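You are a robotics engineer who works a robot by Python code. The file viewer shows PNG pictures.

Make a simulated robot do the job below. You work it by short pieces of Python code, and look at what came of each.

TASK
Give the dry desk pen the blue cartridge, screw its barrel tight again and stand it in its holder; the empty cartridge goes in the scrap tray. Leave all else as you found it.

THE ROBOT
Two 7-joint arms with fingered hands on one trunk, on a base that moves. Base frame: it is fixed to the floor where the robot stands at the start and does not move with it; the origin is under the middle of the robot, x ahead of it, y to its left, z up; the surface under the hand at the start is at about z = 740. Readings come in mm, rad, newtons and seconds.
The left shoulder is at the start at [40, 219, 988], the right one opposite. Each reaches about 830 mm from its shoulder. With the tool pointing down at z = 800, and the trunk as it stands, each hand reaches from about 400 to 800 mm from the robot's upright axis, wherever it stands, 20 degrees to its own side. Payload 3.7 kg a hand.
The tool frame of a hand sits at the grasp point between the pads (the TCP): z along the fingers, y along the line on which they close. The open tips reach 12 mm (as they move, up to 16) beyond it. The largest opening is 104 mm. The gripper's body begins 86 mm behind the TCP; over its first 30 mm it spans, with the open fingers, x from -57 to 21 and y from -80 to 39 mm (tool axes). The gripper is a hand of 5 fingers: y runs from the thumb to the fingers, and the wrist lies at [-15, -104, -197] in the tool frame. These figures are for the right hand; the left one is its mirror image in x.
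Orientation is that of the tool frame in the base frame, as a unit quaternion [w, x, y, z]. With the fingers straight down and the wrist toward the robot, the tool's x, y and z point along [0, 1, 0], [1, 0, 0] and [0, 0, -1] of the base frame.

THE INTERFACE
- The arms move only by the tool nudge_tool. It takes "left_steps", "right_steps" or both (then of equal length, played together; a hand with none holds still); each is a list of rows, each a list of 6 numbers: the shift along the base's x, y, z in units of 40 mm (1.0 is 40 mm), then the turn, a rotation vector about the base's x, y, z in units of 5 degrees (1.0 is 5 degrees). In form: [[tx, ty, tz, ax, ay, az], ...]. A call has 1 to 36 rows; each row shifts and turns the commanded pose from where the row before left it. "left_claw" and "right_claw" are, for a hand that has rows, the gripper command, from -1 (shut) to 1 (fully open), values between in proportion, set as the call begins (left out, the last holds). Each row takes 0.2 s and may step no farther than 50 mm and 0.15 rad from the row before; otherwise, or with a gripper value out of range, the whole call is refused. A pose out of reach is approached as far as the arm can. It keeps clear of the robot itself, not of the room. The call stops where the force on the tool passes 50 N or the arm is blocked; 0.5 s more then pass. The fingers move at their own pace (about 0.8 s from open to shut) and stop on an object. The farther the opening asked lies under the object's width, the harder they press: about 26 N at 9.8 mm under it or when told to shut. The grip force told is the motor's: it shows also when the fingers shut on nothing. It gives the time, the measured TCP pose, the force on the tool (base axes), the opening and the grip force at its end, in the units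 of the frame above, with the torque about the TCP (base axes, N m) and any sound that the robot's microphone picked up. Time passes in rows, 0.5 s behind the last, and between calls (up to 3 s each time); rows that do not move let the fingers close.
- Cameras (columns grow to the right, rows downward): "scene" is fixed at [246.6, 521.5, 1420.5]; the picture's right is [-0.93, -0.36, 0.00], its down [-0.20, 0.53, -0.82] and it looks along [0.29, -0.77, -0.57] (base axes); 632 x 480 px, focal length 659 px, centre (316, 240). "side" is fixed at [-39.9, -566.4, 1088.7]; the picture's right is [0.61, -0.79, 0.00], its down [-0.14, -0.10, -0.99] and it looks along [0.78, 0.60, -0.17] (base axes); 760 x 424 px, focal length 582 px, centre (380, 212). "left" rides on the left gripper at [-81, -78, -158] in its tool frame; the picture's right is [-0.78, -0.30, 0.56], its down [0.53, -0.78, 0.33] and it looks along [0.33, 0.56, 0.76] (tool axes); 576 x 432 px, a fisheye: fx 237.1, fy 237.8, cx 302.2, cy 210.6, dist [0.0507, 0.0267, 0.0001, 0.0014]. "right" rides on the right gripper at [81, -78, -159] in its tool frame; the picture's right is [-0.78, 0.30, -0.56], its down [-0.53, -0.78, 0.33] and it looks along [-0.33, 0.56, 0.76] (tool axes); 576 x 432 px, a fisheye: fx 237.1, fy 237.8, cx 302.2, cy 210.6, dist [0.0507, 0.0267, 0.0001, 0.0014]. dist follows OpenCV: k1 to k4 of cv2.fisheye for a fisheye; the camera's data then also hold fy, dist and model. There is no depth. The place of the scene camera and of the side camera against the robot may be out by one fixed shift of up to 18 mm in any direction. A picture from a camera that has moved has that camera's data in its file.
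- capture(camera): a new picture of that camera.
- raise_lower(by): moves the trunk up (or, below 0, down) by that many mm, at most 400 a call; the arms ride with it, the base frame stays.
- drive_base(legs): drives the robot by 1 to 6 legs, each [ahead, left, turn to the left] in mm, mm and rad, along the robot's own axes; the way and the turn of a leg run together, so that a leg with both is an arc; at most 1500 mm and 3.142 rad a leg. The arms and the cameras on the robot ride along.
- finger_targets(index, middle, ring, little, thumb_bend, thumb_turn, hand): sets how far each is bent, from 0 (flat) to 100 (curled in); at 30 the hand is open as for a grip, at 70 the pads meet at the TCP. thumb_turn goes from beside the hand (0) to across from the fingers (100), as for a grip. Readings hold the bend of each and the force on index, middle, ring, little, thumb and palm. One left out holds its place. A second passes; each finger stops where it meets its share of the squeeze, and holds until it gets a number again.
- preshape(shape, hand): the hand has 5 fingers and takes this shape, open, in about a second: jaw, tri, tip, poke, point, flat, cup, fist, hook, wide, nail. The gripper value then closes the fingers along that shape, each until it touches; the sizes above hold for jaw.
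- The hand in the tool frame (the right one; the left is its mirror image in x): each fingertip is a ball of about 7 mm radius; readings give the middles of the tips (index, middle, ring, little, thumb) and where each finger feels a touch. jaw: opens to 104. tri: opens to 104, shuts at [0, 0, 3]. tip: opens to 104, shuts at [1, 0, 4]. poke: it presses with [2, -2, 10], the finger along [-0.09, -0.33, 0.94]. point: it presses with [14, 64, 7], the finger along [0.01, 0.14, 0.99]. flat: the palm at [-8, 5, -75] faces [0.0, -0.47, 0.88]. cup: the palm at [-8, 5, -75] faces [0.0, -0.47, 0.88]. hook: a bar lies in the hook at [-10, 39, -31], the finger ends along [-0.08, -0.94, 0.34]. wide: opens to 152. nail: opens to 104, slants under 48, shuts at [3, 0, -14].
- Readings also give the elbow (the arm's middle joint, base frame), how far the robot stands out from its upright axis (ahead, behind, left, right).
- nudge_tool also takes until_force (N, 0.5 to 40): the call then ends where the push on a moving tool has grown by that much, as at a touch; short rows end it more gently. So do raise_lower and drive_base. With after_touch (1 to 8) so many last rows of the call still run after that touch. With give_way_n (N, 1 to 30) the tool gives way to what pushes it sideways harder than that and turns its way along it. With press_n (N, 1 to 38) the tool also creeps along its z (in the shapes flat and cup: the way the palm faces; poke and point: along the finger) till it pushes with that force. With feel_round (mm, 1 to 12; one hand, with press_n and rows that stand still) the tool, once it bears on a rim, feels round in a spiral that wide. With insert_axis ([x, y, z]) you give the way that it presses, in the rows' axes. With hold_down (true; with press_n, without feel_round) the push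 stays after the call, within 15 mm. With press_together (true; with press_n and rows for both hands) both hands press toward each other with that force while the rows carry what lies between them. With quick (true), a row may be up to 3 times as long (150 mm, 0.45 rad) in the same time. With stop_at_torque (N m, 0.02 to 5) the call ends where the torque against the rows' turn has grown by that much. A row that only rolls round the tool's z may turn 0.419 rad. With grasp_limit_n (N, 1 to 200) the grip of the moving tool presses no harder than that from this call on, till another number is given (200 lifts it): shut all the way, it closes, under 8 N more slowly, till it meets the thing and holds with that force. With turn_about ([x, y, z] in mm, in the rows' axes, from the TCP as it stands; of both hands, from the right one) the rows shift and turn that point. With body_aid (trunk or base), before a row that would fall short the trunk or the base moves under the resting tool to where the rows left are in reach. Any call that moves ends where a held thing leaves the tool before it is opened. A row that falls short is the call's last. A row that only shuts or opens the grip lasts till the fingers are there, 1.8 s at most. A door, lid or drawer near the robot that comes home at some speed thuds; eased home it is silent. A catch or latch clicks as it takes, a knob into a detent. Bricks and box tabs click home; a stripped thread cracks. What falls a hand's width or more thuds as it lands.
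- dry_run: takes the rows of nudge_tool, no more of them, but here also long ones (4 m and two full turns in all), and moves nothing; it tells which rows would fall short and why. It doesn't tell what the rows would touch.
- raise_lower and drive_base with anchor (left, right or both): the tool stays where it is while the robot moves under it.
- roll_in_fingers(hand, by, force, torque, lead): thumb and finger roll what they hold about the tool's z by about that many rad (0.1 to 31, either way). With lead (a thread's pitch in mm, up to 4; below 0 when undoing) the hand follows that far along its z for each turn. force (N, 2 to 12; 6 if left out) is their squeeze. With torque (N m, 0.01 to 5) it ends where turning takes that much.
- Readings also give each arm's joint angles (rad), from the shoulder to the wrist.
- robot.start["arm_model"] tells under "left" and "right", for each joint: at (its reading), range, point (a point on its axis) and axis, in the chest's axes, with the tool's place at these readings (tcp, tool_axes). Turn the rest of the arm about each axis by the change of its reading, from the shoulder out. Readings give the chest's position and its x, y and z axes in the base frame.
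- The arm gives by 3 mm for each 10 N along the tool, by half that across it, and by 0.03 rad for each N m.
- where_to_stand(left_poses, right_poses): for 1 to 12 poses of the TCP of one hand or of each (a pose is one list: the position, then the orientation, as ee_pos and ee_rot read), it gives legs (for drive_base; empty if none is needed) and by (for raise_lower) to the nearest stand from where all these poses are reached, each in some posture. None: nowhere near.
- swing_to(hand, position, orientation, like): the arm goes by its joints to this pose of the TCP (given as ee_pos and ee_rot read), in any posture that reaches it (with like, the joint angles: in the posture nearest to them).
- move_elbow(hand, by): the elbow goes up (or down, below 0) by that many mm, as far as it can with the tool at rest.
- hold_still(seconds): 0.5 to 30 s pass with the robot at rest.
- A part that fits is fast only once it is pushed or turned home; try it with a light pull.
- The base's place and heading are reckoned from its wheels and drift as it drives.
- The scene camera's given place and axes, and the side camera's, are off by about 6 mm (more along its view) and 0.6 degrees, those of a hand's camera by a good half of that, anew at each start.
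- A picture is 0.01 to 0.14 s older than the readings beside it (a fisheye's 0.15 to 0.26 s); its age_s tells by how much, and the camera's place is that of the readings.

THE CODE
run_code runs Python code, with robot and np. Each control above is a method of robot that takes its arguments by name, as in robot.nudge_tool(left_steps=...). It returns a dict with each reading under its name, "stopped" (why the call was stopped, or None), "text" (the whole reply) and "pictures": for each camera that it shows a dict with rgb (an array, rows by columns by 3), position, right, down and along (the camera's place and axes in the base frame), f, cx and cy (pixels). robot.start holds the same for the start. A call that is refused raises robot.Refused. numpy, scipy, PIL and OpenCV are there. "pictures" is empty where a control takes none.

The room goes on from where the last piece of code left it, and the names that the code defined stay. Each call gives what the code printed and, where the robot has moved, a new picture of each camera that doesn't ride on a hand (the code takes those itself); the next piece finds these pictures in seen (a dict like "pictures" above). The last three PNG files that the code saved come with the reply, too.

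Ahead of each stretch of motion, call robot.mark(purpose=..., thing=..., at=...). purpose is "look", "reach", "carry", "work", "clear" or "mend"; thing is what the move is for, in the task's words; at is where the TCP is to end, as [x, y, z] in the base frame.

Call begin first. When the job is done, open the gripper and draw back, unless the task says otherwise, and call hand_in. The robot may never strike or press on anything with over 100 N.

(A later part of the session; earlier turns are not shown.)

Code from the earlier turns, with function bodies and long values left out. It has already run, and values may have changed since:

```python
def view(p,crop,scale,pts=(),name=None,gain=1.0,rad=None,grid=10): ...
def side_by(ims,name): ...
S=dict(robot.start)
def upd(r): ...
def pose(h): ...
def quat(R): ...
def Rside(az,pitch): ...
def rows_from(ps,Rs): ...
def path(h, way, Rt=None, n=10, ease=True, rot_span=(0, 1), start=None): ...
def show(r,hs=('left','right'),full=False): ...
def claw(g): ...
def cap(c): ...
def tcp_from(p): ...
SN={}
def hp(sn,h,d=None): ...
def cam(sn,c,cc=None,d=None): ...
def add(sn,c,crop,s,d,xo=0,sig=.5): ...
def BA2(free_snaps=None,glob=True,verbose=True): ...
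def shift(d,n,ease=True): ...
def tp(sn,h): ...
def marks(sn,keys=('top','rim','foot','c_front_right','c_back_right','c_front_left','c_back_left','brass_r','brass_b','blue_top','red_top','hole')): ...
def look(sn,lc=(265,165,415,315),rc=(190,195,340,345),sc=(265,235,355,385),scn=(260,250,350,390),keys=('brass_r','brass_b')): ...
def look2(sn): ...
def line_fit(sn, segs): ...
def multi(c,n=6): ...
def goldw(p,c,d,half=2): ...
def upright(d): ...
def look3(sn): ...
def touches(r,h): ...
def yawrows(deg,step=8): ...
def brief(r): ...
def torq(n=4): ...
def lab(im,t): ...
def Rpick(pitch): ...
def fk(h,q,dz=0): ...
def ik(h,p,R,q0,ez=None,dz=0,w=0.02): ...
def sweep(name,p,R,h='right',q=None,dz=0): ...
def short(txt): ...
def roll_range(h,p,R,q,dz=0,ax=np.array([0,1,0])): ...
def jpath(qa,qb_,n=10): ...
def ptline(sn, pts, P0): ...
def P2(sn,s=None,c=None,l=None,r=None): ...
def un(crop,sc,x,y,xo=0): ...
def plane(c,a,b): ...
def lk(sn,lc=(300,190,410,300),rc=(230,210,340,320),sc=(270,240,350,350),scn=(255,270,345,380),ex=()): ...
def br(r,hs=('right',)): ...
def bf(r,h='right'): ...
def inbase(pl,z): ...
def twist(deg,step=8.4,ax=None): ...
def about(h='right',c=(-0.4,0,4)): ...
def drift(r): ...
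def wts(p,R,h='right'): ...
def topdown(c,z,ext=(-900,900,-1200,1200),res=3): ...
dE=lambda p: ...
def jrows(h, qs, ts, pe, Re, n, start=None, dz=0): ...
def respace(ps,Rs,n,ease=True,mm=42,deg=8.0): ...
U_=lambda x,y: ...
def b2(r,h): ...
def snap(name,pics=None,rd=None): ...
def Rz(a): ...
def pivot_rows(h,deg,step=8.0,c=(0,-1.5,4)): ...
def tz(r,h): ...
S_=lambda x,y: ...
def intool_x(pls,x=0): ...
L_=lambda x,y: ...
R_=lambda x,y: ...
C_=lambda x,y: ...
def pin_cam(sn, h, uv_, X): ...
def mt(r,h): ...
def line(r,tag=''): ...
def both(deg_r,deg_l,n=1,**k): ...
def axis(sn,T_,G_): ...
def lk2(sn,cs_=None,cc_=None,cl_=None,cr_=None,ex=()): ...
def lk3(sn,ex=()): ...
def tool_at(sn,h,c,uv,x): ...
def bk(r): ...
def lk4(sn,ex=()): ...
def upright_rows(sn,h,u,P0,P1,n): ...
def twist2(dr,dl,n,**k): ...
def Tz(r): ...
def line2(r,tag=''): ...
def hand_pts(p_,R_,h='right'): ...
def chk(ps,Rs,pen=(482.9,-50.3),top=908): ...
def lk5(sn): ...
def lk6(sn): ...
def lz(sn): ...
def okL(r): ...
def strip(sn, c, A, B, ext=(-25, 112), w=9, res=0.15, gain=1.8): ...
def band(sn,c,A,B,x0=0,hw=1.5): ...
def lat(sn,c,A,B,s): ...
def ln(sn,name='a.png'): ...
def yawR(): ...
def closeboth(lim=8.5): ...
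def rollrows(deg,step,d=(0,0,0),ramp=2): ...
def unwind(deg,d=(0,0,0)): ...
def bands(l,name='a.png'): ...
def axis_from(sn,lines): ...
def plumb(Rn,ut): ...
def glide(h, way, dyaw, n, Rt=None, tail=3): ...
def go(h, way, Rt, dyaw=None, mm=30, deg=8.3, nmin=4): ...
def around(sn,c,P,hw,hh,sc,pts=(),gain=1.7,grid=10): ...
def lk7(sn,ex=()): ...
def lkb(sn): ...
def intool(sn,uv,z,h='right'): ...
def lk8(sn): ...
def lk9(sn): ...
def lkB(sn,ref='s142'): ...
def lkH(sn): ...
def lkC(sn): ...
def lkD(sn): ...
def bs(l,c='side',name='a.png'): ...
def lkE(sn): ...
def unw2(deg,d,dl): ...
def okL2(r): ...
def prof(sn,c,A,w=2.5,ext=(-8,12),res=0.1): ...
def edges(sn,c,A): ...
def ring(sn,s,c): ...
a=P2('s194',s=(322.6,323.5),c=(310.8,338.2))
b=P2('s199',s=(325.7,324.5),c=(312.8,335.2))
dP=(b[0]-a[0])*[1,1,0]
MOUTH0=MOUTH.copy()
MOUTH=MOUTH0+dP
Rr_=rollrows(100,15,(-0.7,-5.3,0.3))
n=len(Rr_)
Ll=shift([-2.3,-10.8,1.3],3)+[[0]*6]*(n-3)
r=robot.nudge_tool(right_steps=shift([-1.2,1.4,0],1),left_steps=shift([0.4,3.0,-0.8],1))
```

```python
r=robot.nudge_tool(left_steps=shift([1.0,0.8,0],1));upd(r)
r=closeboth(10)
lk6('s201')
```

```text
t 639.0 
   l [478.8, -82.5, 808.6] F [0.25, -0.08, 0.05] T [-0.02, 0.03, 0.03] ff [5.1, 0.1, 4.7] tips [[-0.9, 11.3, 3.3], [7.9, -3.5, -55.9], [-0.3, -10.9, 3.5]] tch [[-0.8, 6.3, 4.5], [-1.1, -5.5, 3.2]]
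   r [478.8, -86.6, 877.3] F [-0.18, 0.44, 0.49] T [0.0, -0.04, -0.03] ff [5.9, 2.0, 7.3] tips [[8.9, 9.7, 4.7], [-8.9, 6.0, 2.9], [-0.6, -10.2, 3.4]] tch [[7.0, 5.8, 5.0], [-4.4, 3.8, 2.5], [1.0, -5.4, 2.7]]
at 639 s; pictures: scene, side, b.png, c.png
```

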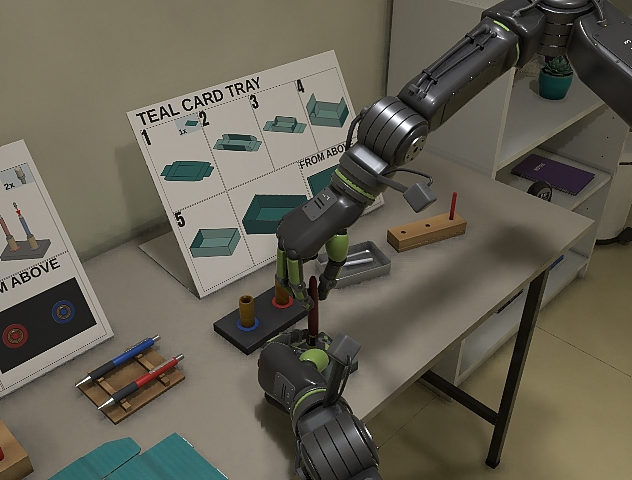

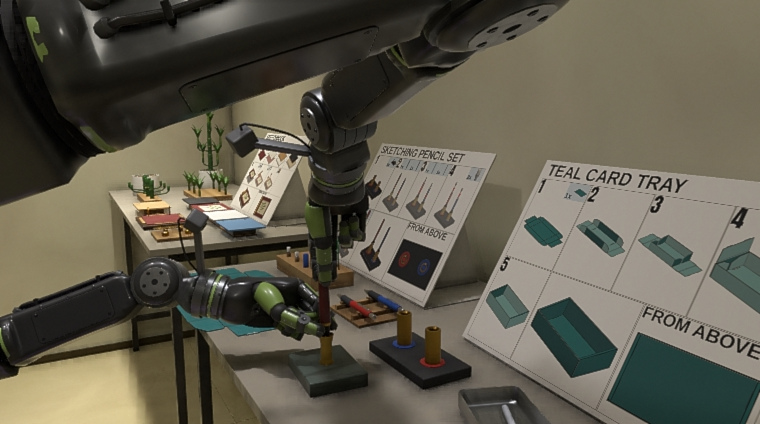

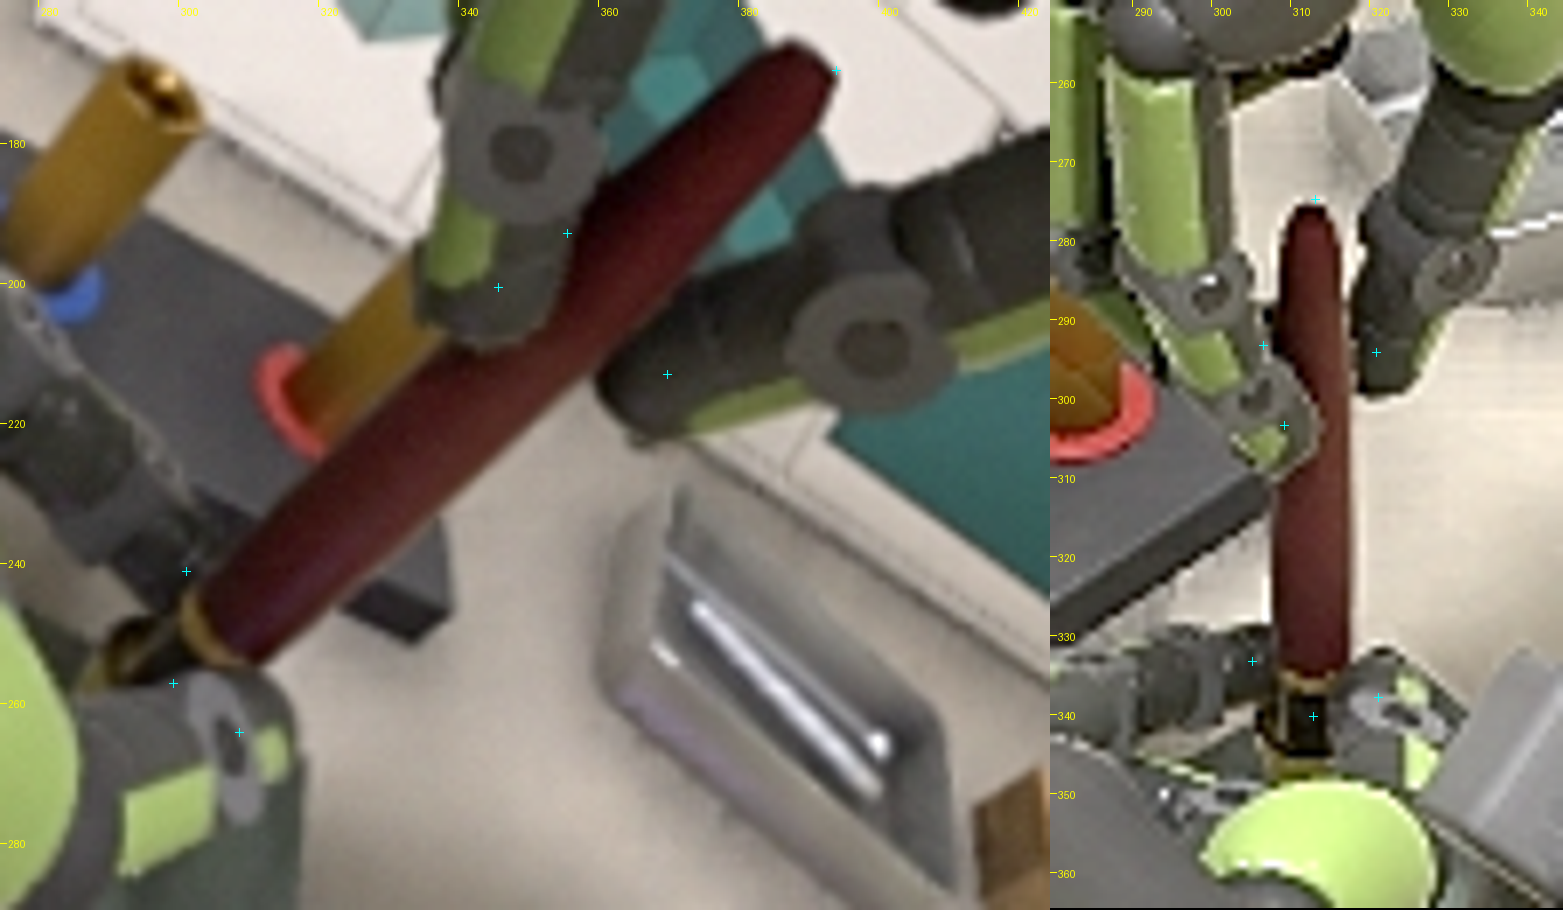

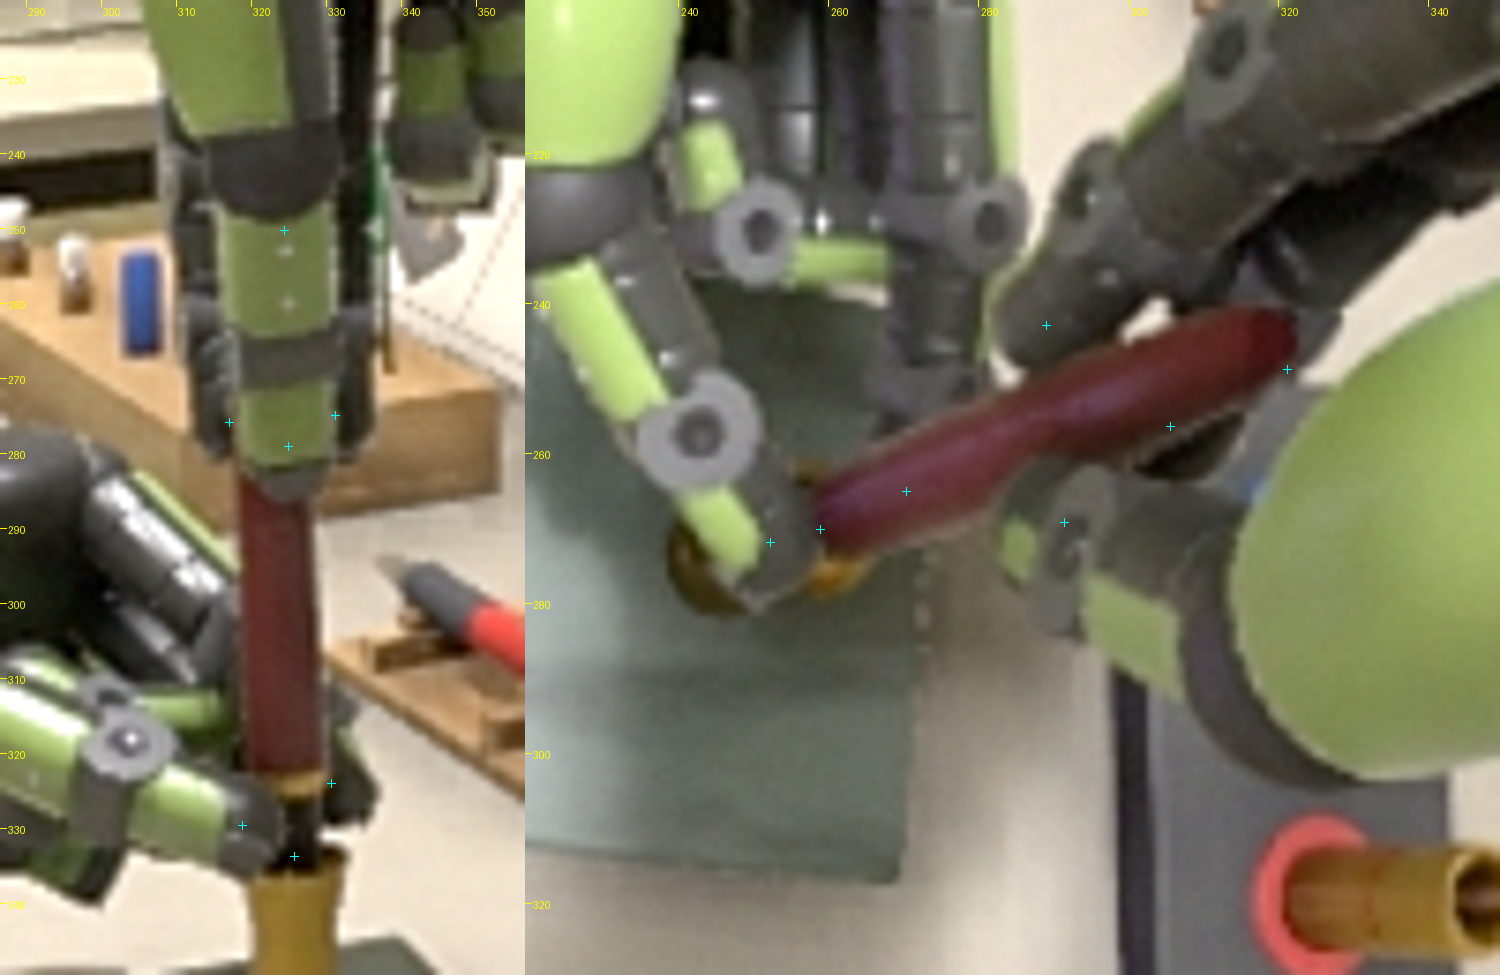

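```python
robot.mark(purpose='work',thing='barrel',at=[479,-86.6,877.2])
r=robot.nudge_tool(right_steps=[[0]*6]+[[0,0,0,0,0,-8/5]]*5,left_steps=[[0]*6]*6,right_claw=-1,left_claw=-1,grasp_limit_n=12,stop_at_torque=0.05);upd(r);br(r,('left','right'));print(yawR())
lk6('s202')
```

```text
t 640.6 
   l [478.8, -82.3, 808.7] F [0.2, -0.4, -0.1] T [0.0, 0.01, -0.06] ff [6.5, 0.0, 5.7] tips [[-0.9, 11.3, 3.3], [8.5, -2.8, -57.0], [0.2, -9.7, 3.2]] tch [[-1.2, 6.0, 2.4], [0.1, -4.3, 4.0]]
   r [478.8, -85.9, 877.6] F [0.2, 0.1, -0.6] T [0.02, -0.04, 0.07] ff [10.7, 5.9, 11.1] tips [[8.9, 9.7, 4.7], [-8.9, 6.0, 2.9], [-1.3, -9.7, 2.5]] tch [[6.3, 6.6, 3.9], [-4.2, 2.9, 6.7], [0.1, -4.4, 3.1]]
4.134442695022998
at 641 s; pictures: scene, side, b.png, c.png
```

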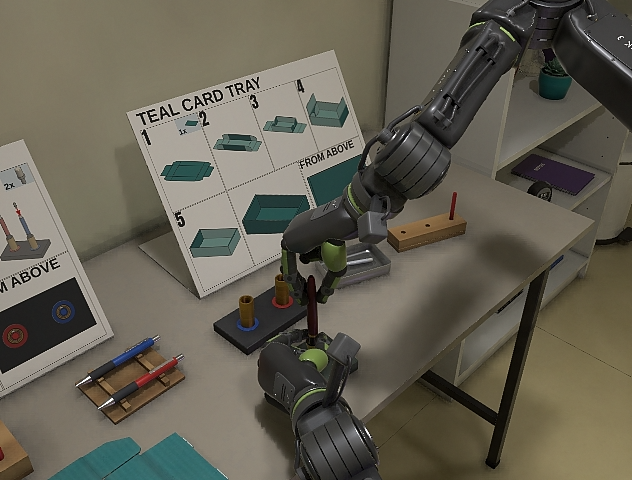

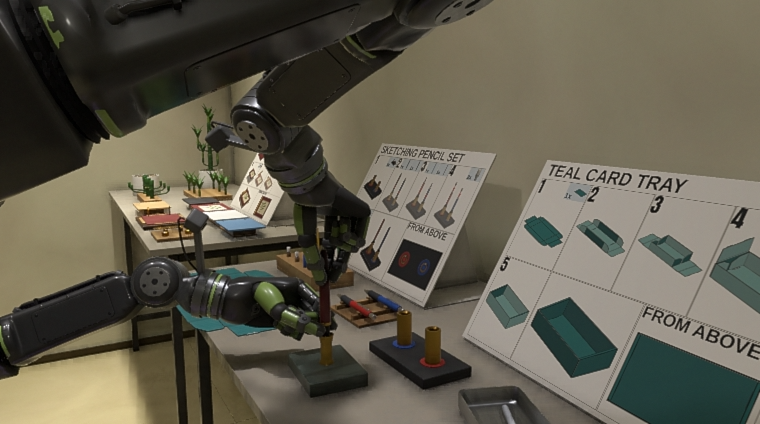

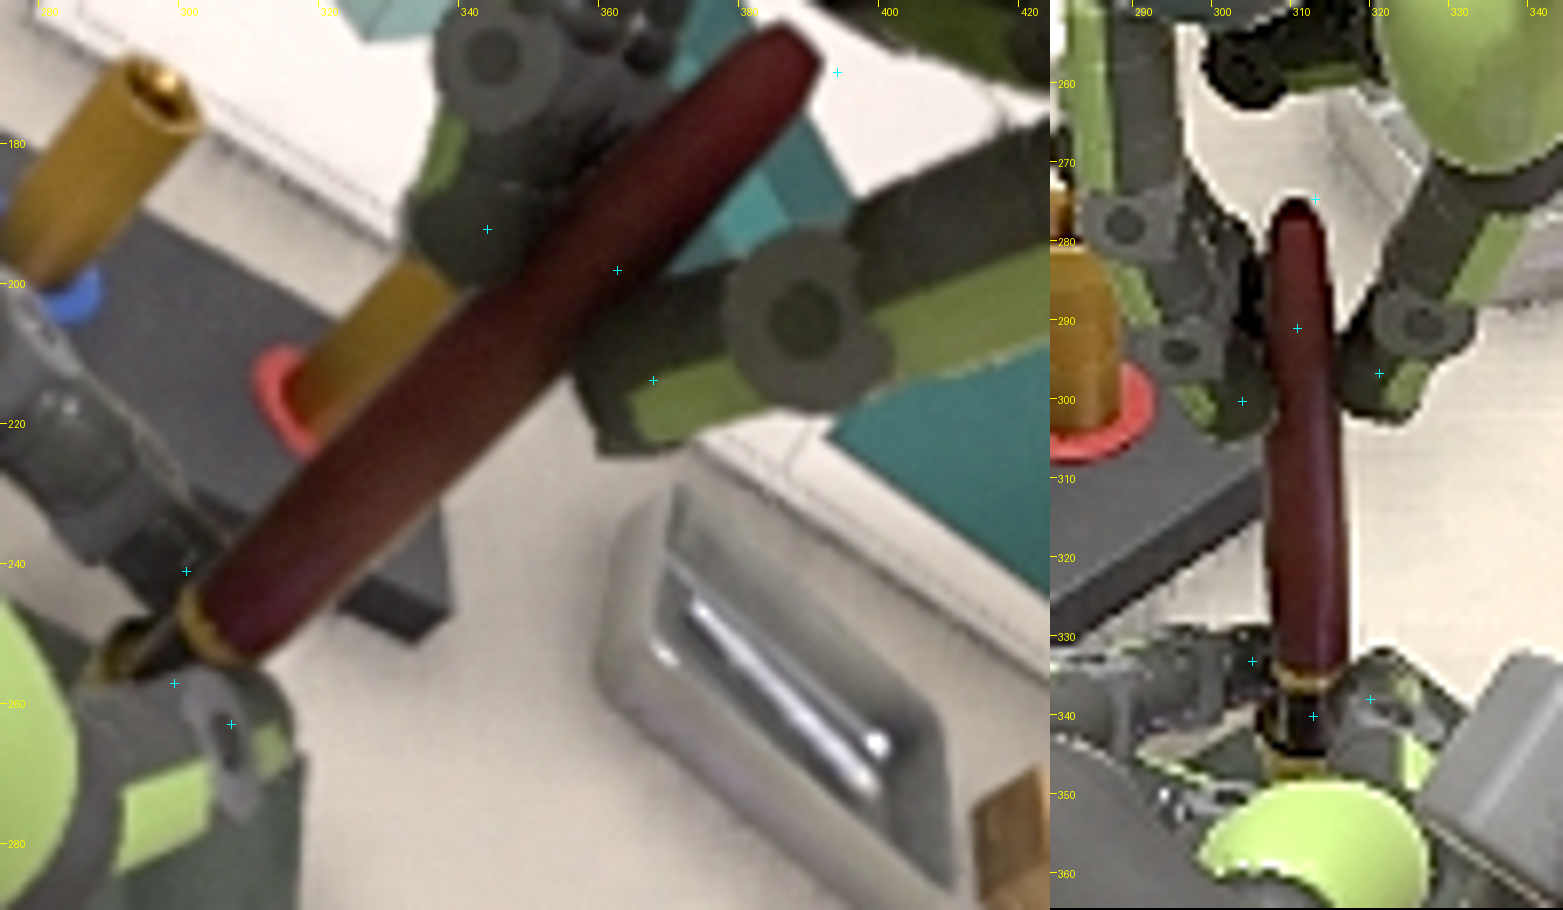

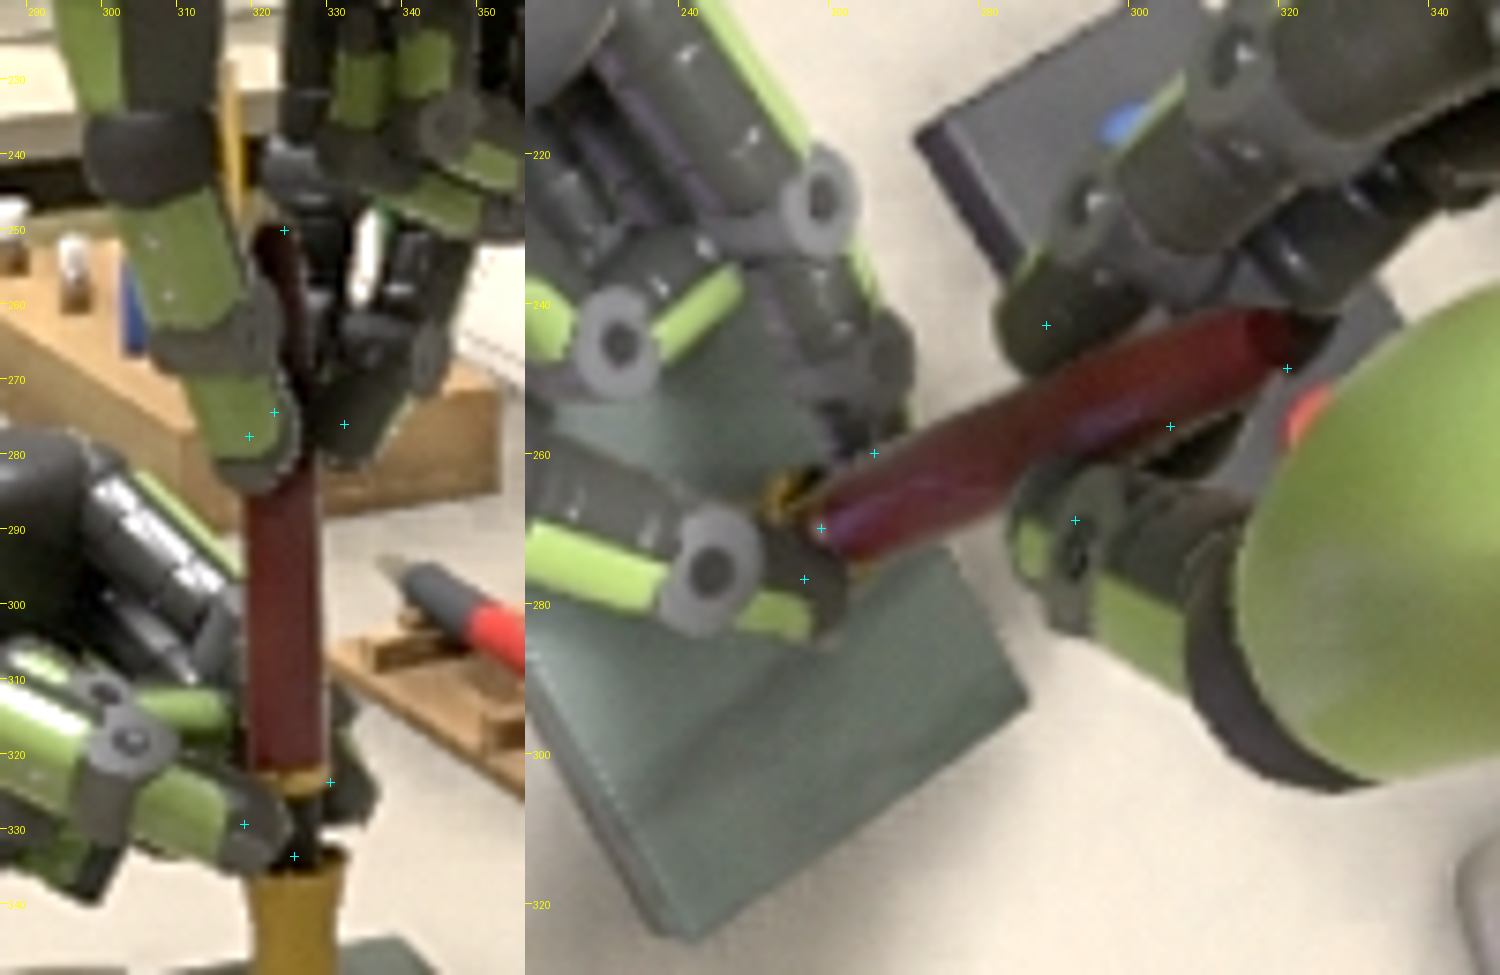

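```python
T=[]
for i in range(3):
    r=robot.hold_still(seconds=0.5);upd(r);T.append((r['right_torque'][2],r['left_torque'][2],r['left_finger forces'][0],r['left_finger forces'][4]))
print(T);br(r,('left','right'));print(r['left_finger_force'],r['left_finger_gap'])
```

```text
[(0.09, -0.02, 6.5, 5.8), (0.03, -0.09, 6.5, 5.9), (0.04, -0.02, 6.4, 5.8)]
t 642.1 
   l [478.7, -82.4, 808.8] F [0.23, 0.0, 0.13] T [0.02, 0.02, -0.02] ff [6.4, 0.0, 5.8] tips [[-0.9, 11.3, 3.3], [8.5, -2.8, -57.0], [0.2, -9.7, 3.2]] tch [[-1.0, 6.1, 3.3], [0.2, -4.7, 3.7]]
   r [478.7, -86.1, 877.5] F [-0.3, -0.34, -0.06] T [-0.04, 0.02, 0.04] ff [11.3, 5.6, 11.6] tips [[9.2, 10.0, 4.2], [-8.9, 6.0, 2.9], [-0.8, -10.4, 2.8]] tch [[5.3, 6.5, 3.6], [-4.4, 2.5, 6.0], [1.1, -4.7, 2.6]]
5.5 4.6
at 642 s; pictures: scene, side
```

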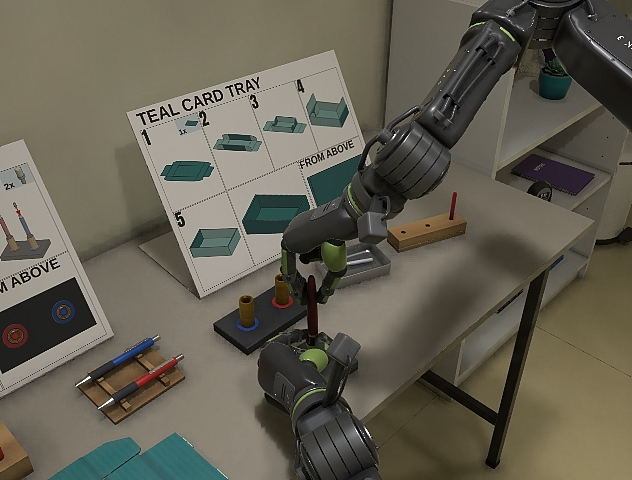

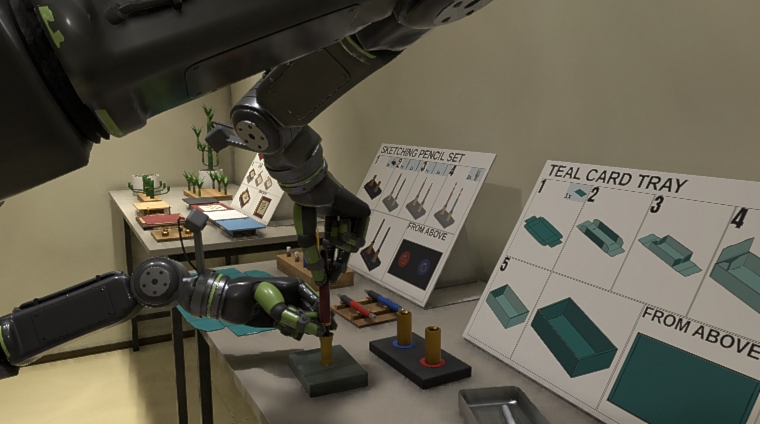

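```python
r=robot.nudge_tool(left_steps=[[0]*6]*2,left_claw=-1,grasp_limit_n=14);upd(r);br(r,('left','right'));print(r['left_finger_force'],r['left_finger_gap'],r['left_bend'])
print([l for l in r['text'].split('\n') if not any(l.startswith(k) for k in('left_','right_','time','chest','robot','stands','trunk'))])
```

```text
t 642.7 
   l [478.6, -82.6, 808.6] F [0.42, -0.58, 0.0] T [-0.04, 0.03, -0.07] ff [7.5, 0.1, 6.7] tips [[-0.9, 11.3, 3.3], [7.8, -3.2, -57.9], [-0.6, -10.2, 1.0]] tch [[-1.5, 6.7, 2.6], [-0.7, -4.2, 2.5]]
   r [478.7, -86.2, 877.5] F [-0.05, -0.38, -0.27] T [-0.01, -0.04, 0.03] ff [11.9, 4.3, 11.9] tips [[9.2, 10.0, 4.2], [-8.9, 6.0, 2.9], [-0.4, -10.2, 3.1]] tch [[6.0, 6.3, 3.6], [-4.4, 4.2, 5.5], [1.1, -4.6, 3.8]]
6.1 7.0 [66.0, 100.0, 100.0, 100.0, 67.0, 100.0]
["left joints allow a turn about the tool's z of: [0.349, -2.618]"]
at 643 s; pictures: scene, side
```

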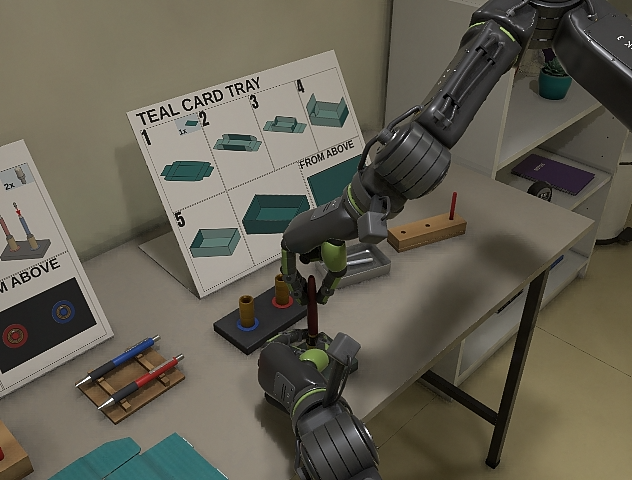

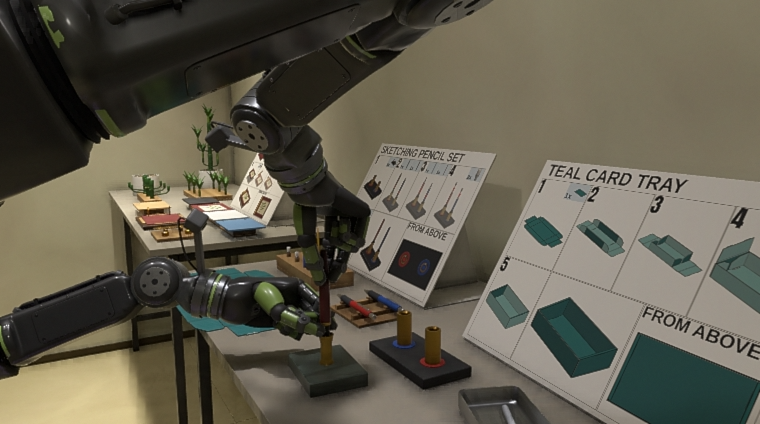

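```python
r=robot.nudge_tool(right_steps=[[0]*6],right_claw=-1,grasp_limit_n=16);upd(r)
r=robot.nudge_tool(left_steps=[[0]*6],left_claw=-1,grasp_limit_n=24);upd(r);br(r,('left','right'))
t_=touches(r,'left');zz=(t_[0][2]+t_[4][2])/2
if 1.7<zz<4.5 and np.linalg.norm(r['left_contact_force'][:2])<2.5:
    r=robot.nudge_tool(right_steps=[[0,0,0,0,0,-6/5]]*5,stop_at_torque=0.05);upd(r);br(r,('left','right'));print(yawR())
    r=robot.hold_still(seconds=0.5);upd(r);br(r,('left','right'))
r=robot.nudge_tool(left_steps=[[0]*6],left_claw=-1,grasp_limit_n=14);upd(r);br(r,('left','right'))
lk6('s203')
```

```text
t 644.1 
   l [478.9, -82.2, 808.8] F [1.24, -0.34, 0.0] T [0.0, 0.02, -0.03] ff [11.9, 0.0, 10.0] tips [[-1.4, 9.7, 4.1], [7.8, -3.2, -57.9], [0.0, -10.2, 2.2]] tch [[-1.2, 6.3, 4.0], [-0.1, -3.7, 3.7]]
   r [478.7, -86.0, 877.5] F [-0.59, 0.38, -0.07] T [0.02, -0.04, 0.0] ff [13.7, 2.2, 14.1] tips [[10.8, 9.4, 3.8], [-8.9, 3.6, 1.7], [0.2, -9.3, 2.6]] tch [[7.8, 6.7, 3.8], [-4.0, 4.4, 2.5], [0.6, -3.6, 2.7]]
t 646.0 stopped in row 5 (right hand): the torque grew by the amount asked; the commanded pose is now the measured one
   l [478.9, -82.9, 808.8] F [1.6, -0.1, -0.1] T [0.01, 0.0, -0.03] ff [24.9, 0.1, 22.7] tips [[-0.6, 11.2, 3.4], [8.1, -1.7, -59.1], [-1.1, -7.4, 2.5]] tch [[-1.0, 8.1, 3.9], [-0.9, -3.2, 2.9]]
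   r [478.2, -86.1, 878.1] F [-1.5, -0.1, 0.2] T [-0.06, -0.06, 0.02] ff [26.5, 26.0, 9.9] tips [[10.8, 6.4, 4.0], [-9.1, 6.2, 3.3], [-0.2, -2.4, 0.8]] tch [[7.7, 7.8, 3.2], [-5.3, 9.0, 6.7], [1.5, 3.1, 0.9]]
-19.37789147651325
t 646.5 
   l [479.3, -82.8, 808.9] F [2.62, -0.54, 0.04] T [0.02, 0.06, -0.06] ff [15.3, 0.1, 11.6] tips [[-0.6, 11.2, 3.4], [8.0, -2.1, -59.5], [0.3, -7.8, 3.2]] tch [[-1.3, 6.7, 2.5], [-0.6, -4.5, 4.4]]
   r [478.4, -86.1, 878.1] F [-2.59, 0.29, 0.35] T [-0.06, -0.01, 0.09] ff [27.0, 26.5, 10.2] tips [[10.8, 6.4, 4.0], [-9.1, 6.2, 3.3], [-0.2, -2.4, 0.8]] tch [[8.1, 8.0, 3.7], [-4.9, 9.5, 6.3], [0.5, 1.6, 0.8]]
t 647.2 
   l [479.3, -82.8, 808.5] F [2.85, -0.1, -0.09] T [-0.04, 0.04, -0.02] ff [17.6, 0.0, 14.9] tips [[-1.8, 10.6, 3.9], [7.7, -1.7, -59.8], [-0.8, -7.8, 2.2]] tch [[-1.7, 8.1, 2.7], [0.9, -2.9, 3.2]]
   r [478.4, -86.1, 878.1] F [-2.88, 0.45, 0.83] T [-0.04, 0.02, 0.04] ff [26.4, 26.2, 9.9] tips [[10.8, 6.4, 4.0], [-9.1, 6.2, 3.3], [-0.2, -2.4, 0.8]] tch [[8.1, 7.9, 3.6], [-5.9, 9.0, 6.6], [1.4, 1.6, 0.6]]
at 647 s; pictures: scene, side, b.png, c.png
```

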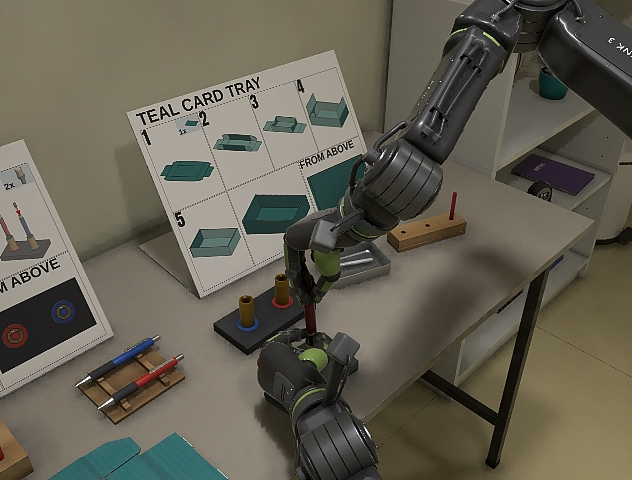

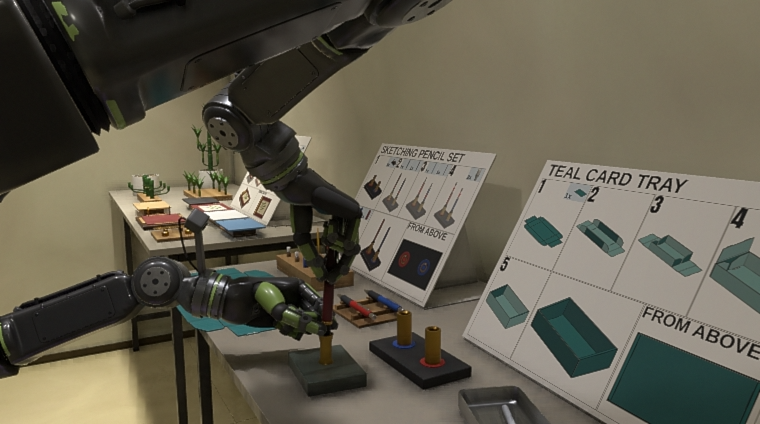

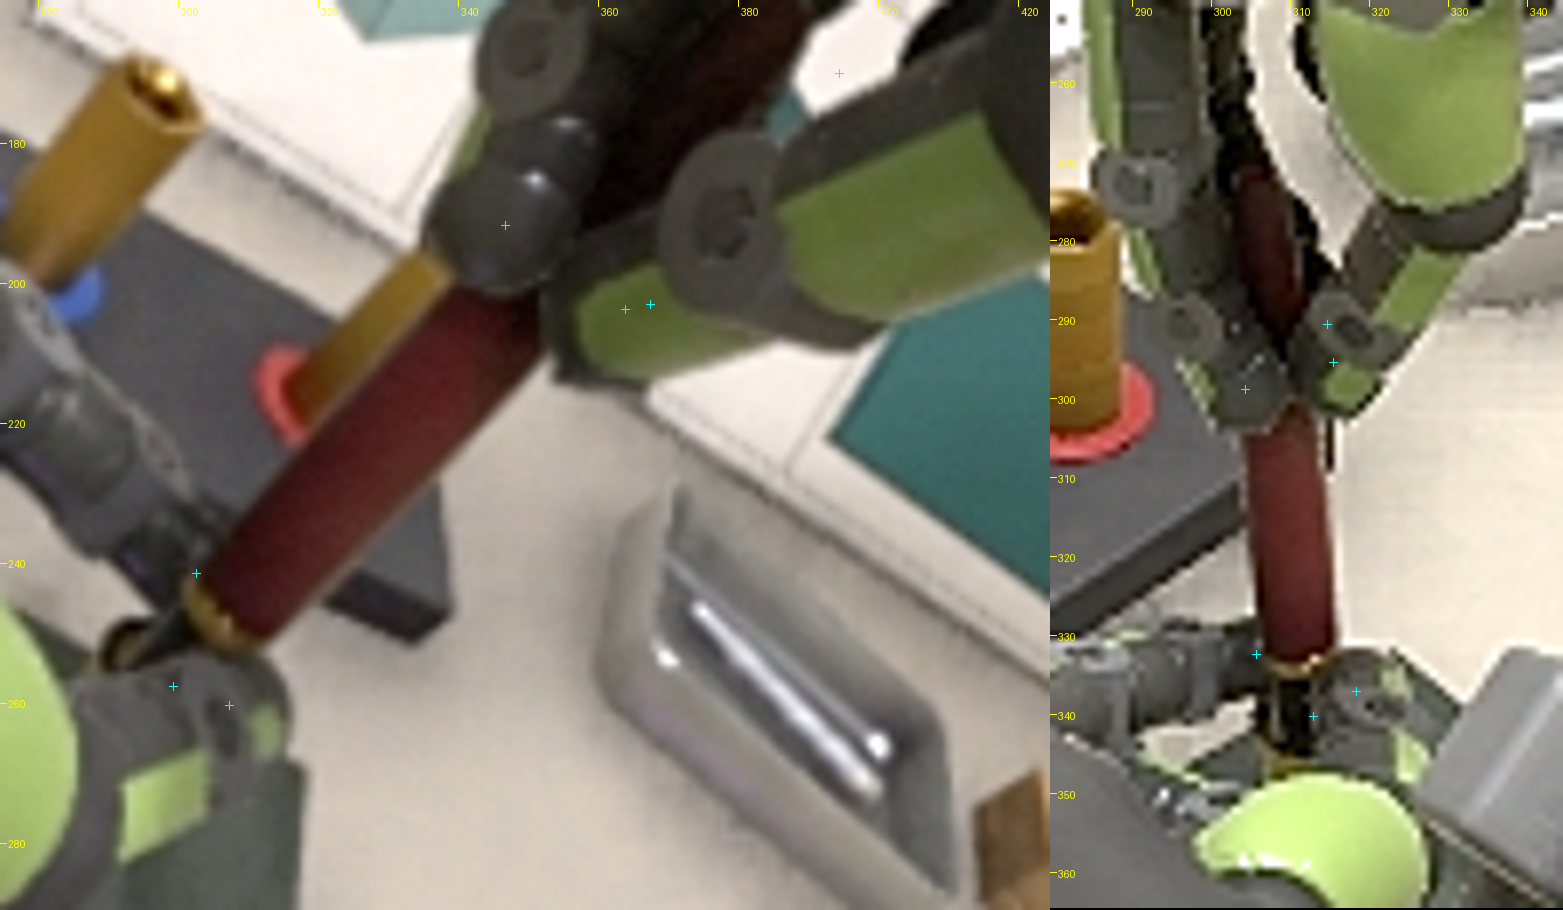

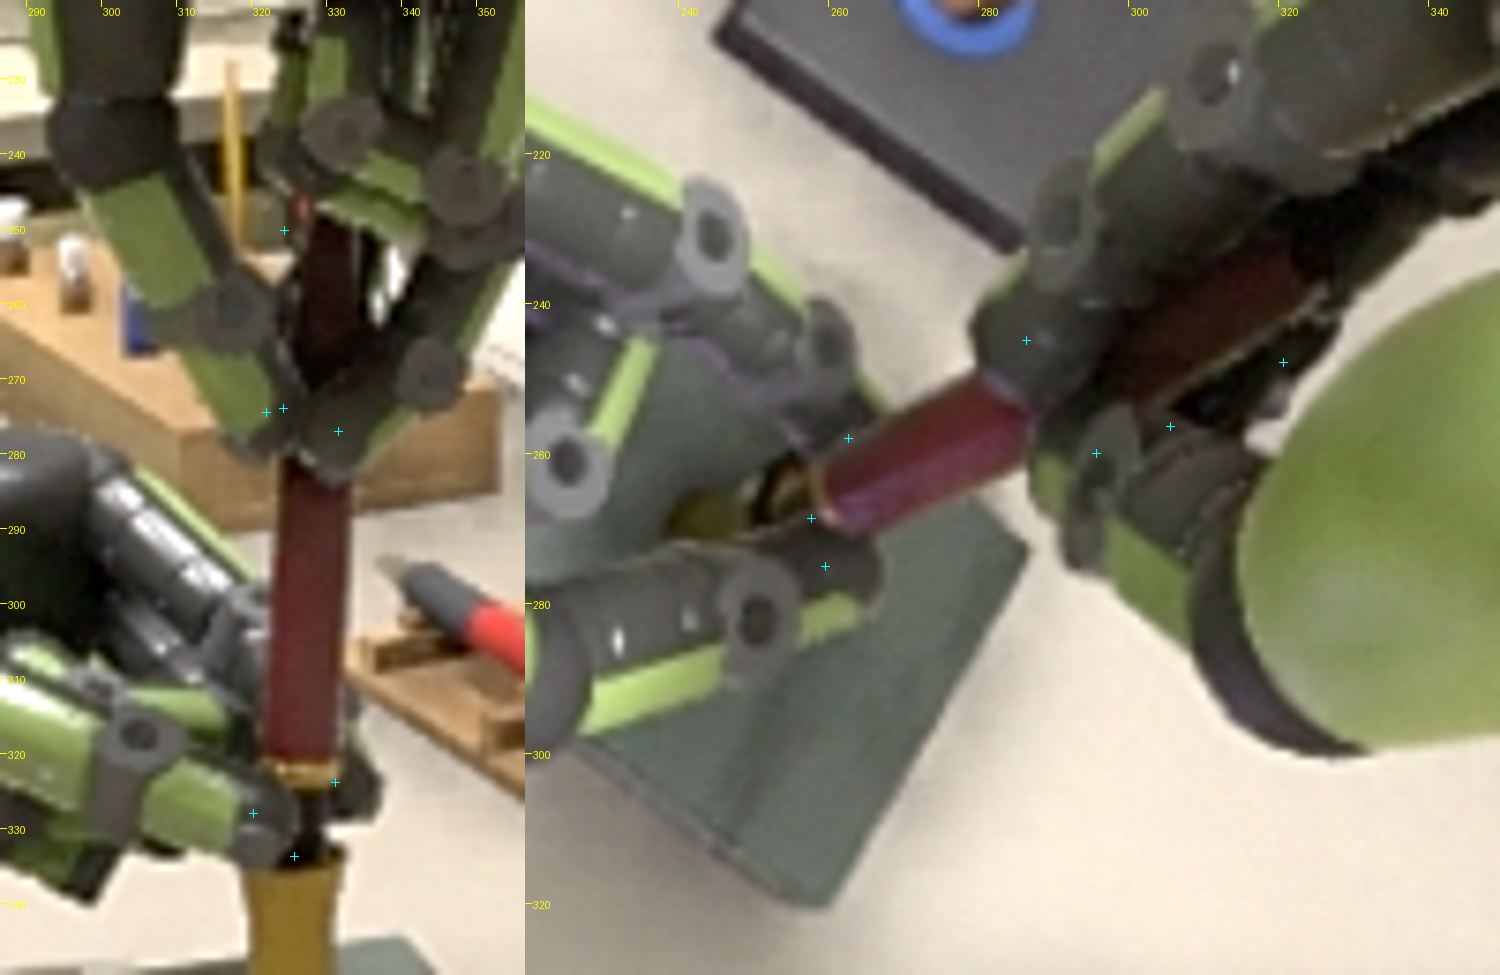

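```python
rows=np.array(pivot_rows('right',-21,3.0,(1.2,9,4)));rows[:3,:3]+=np.array([-5,1,0])/40/3
r=robot.nudge_tool(right_steps=rows.tolist(),stop_at_torque=0.06);upd(r);br(r,('left','right'));print(yawR())
r=robot.hold_still(seconds=0.5);upd(r);br(r,('left','right'))
r=robot.nudge_tool(left_steps=[[0]*6],left_claw=-1,grasp_limit_n=8);upd(r);br(r,('left','right'));print(r['right_bend'])
lk6('s204')
```

```text
t 649.1 
   l [479.3, -83.7, 809.2] F [0.6, -3.5, 0.2] T [-0.02, 0.04, 0.0] ff [11.6, 0.1, 9.8] tips [[-1.1, 6.7, 3.7], [7.7, -1.7, -59.8], [-1.4, -7.7, 2.7]] tch [[-2.5, 5.0, -1.2], [0.1, -3.7, -1.3]]
   r [475.6, -81.2, 878.2] F [-0.2, 3.4, 2.6] T [0.04, -0.09, 0.05] ff [24.9, 23.3, 11.0] tips [[11.2, 6.8, 3.9], [-9.0, 4.8, 3.0], [1.0, -2.2, 0.6]] tch [[8.7, 9.0, 4.9], [-4.7, 7.7, 4.6], [0.5, 2.7, 0.5]]
-40.30563242014267
t 649.6 
   l [479.2, -84.1, 808.9] F [0.45, -4.5, 0.1] T [-0.02, 0.02, 0.0] ff [12.0, 0.0, 10.9] tips [[-1.1, 6.7, 3.7], [7.7, -1.7, -59.8], [-0.6, -8.1, 1.1]] tch [[-2.3, 5.5, -2.1], [0.2, -3.4, -1.8]]
   r [475.8, -81.1, 878.3] F [-0.68, 3.25, 2.42] T [0.0, -0.08, 0.04] ff [24.9, 23.5, 11.1] tips [[11.2, 6.8, 3.9], [-9.0, 4.8, 3.0], [1.0, -2.2, 0.6]] tch [[8.4, 8.4, 5.9], [-5.3, 7.4, 5.0], [1.2, 2.5, 1.6]]
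t 650.3 
   l [479.4, -83.8, 809.1] F [0.94, -3.87, 0.15] T [0.01, 0.02, -0.02] ff [9.8, 0.0, 6.6] tips [[-1.1, 6.7, 3.7], [7.7, -1.7, -59.8], [-1.5, -7.7, 3.4]] tch [[-2.2, 6.0, -1.7], [0.6, -4.4, -2.2]]
   r [475.7, -81.1, 878.3] F [-0.91, 2.8, 1.94] T [0.06, -0.07, 0.03] ff [24.8, 23.8, 11.2] tips [[11.2, 6.8, 3.9], [-9.0, 4.8, 3.0], [1.0, -2.2, 0.6]] tch [[8.2, 9.0, 5.0], [-4.9, 7.7, 4.8], [0.9, 3.2, 1.6]]
[68.0, 71.0, 100.0, 100.0, 71.0, 100.0]
at 650 s; pictures: scene, side, b.png, c.png
```

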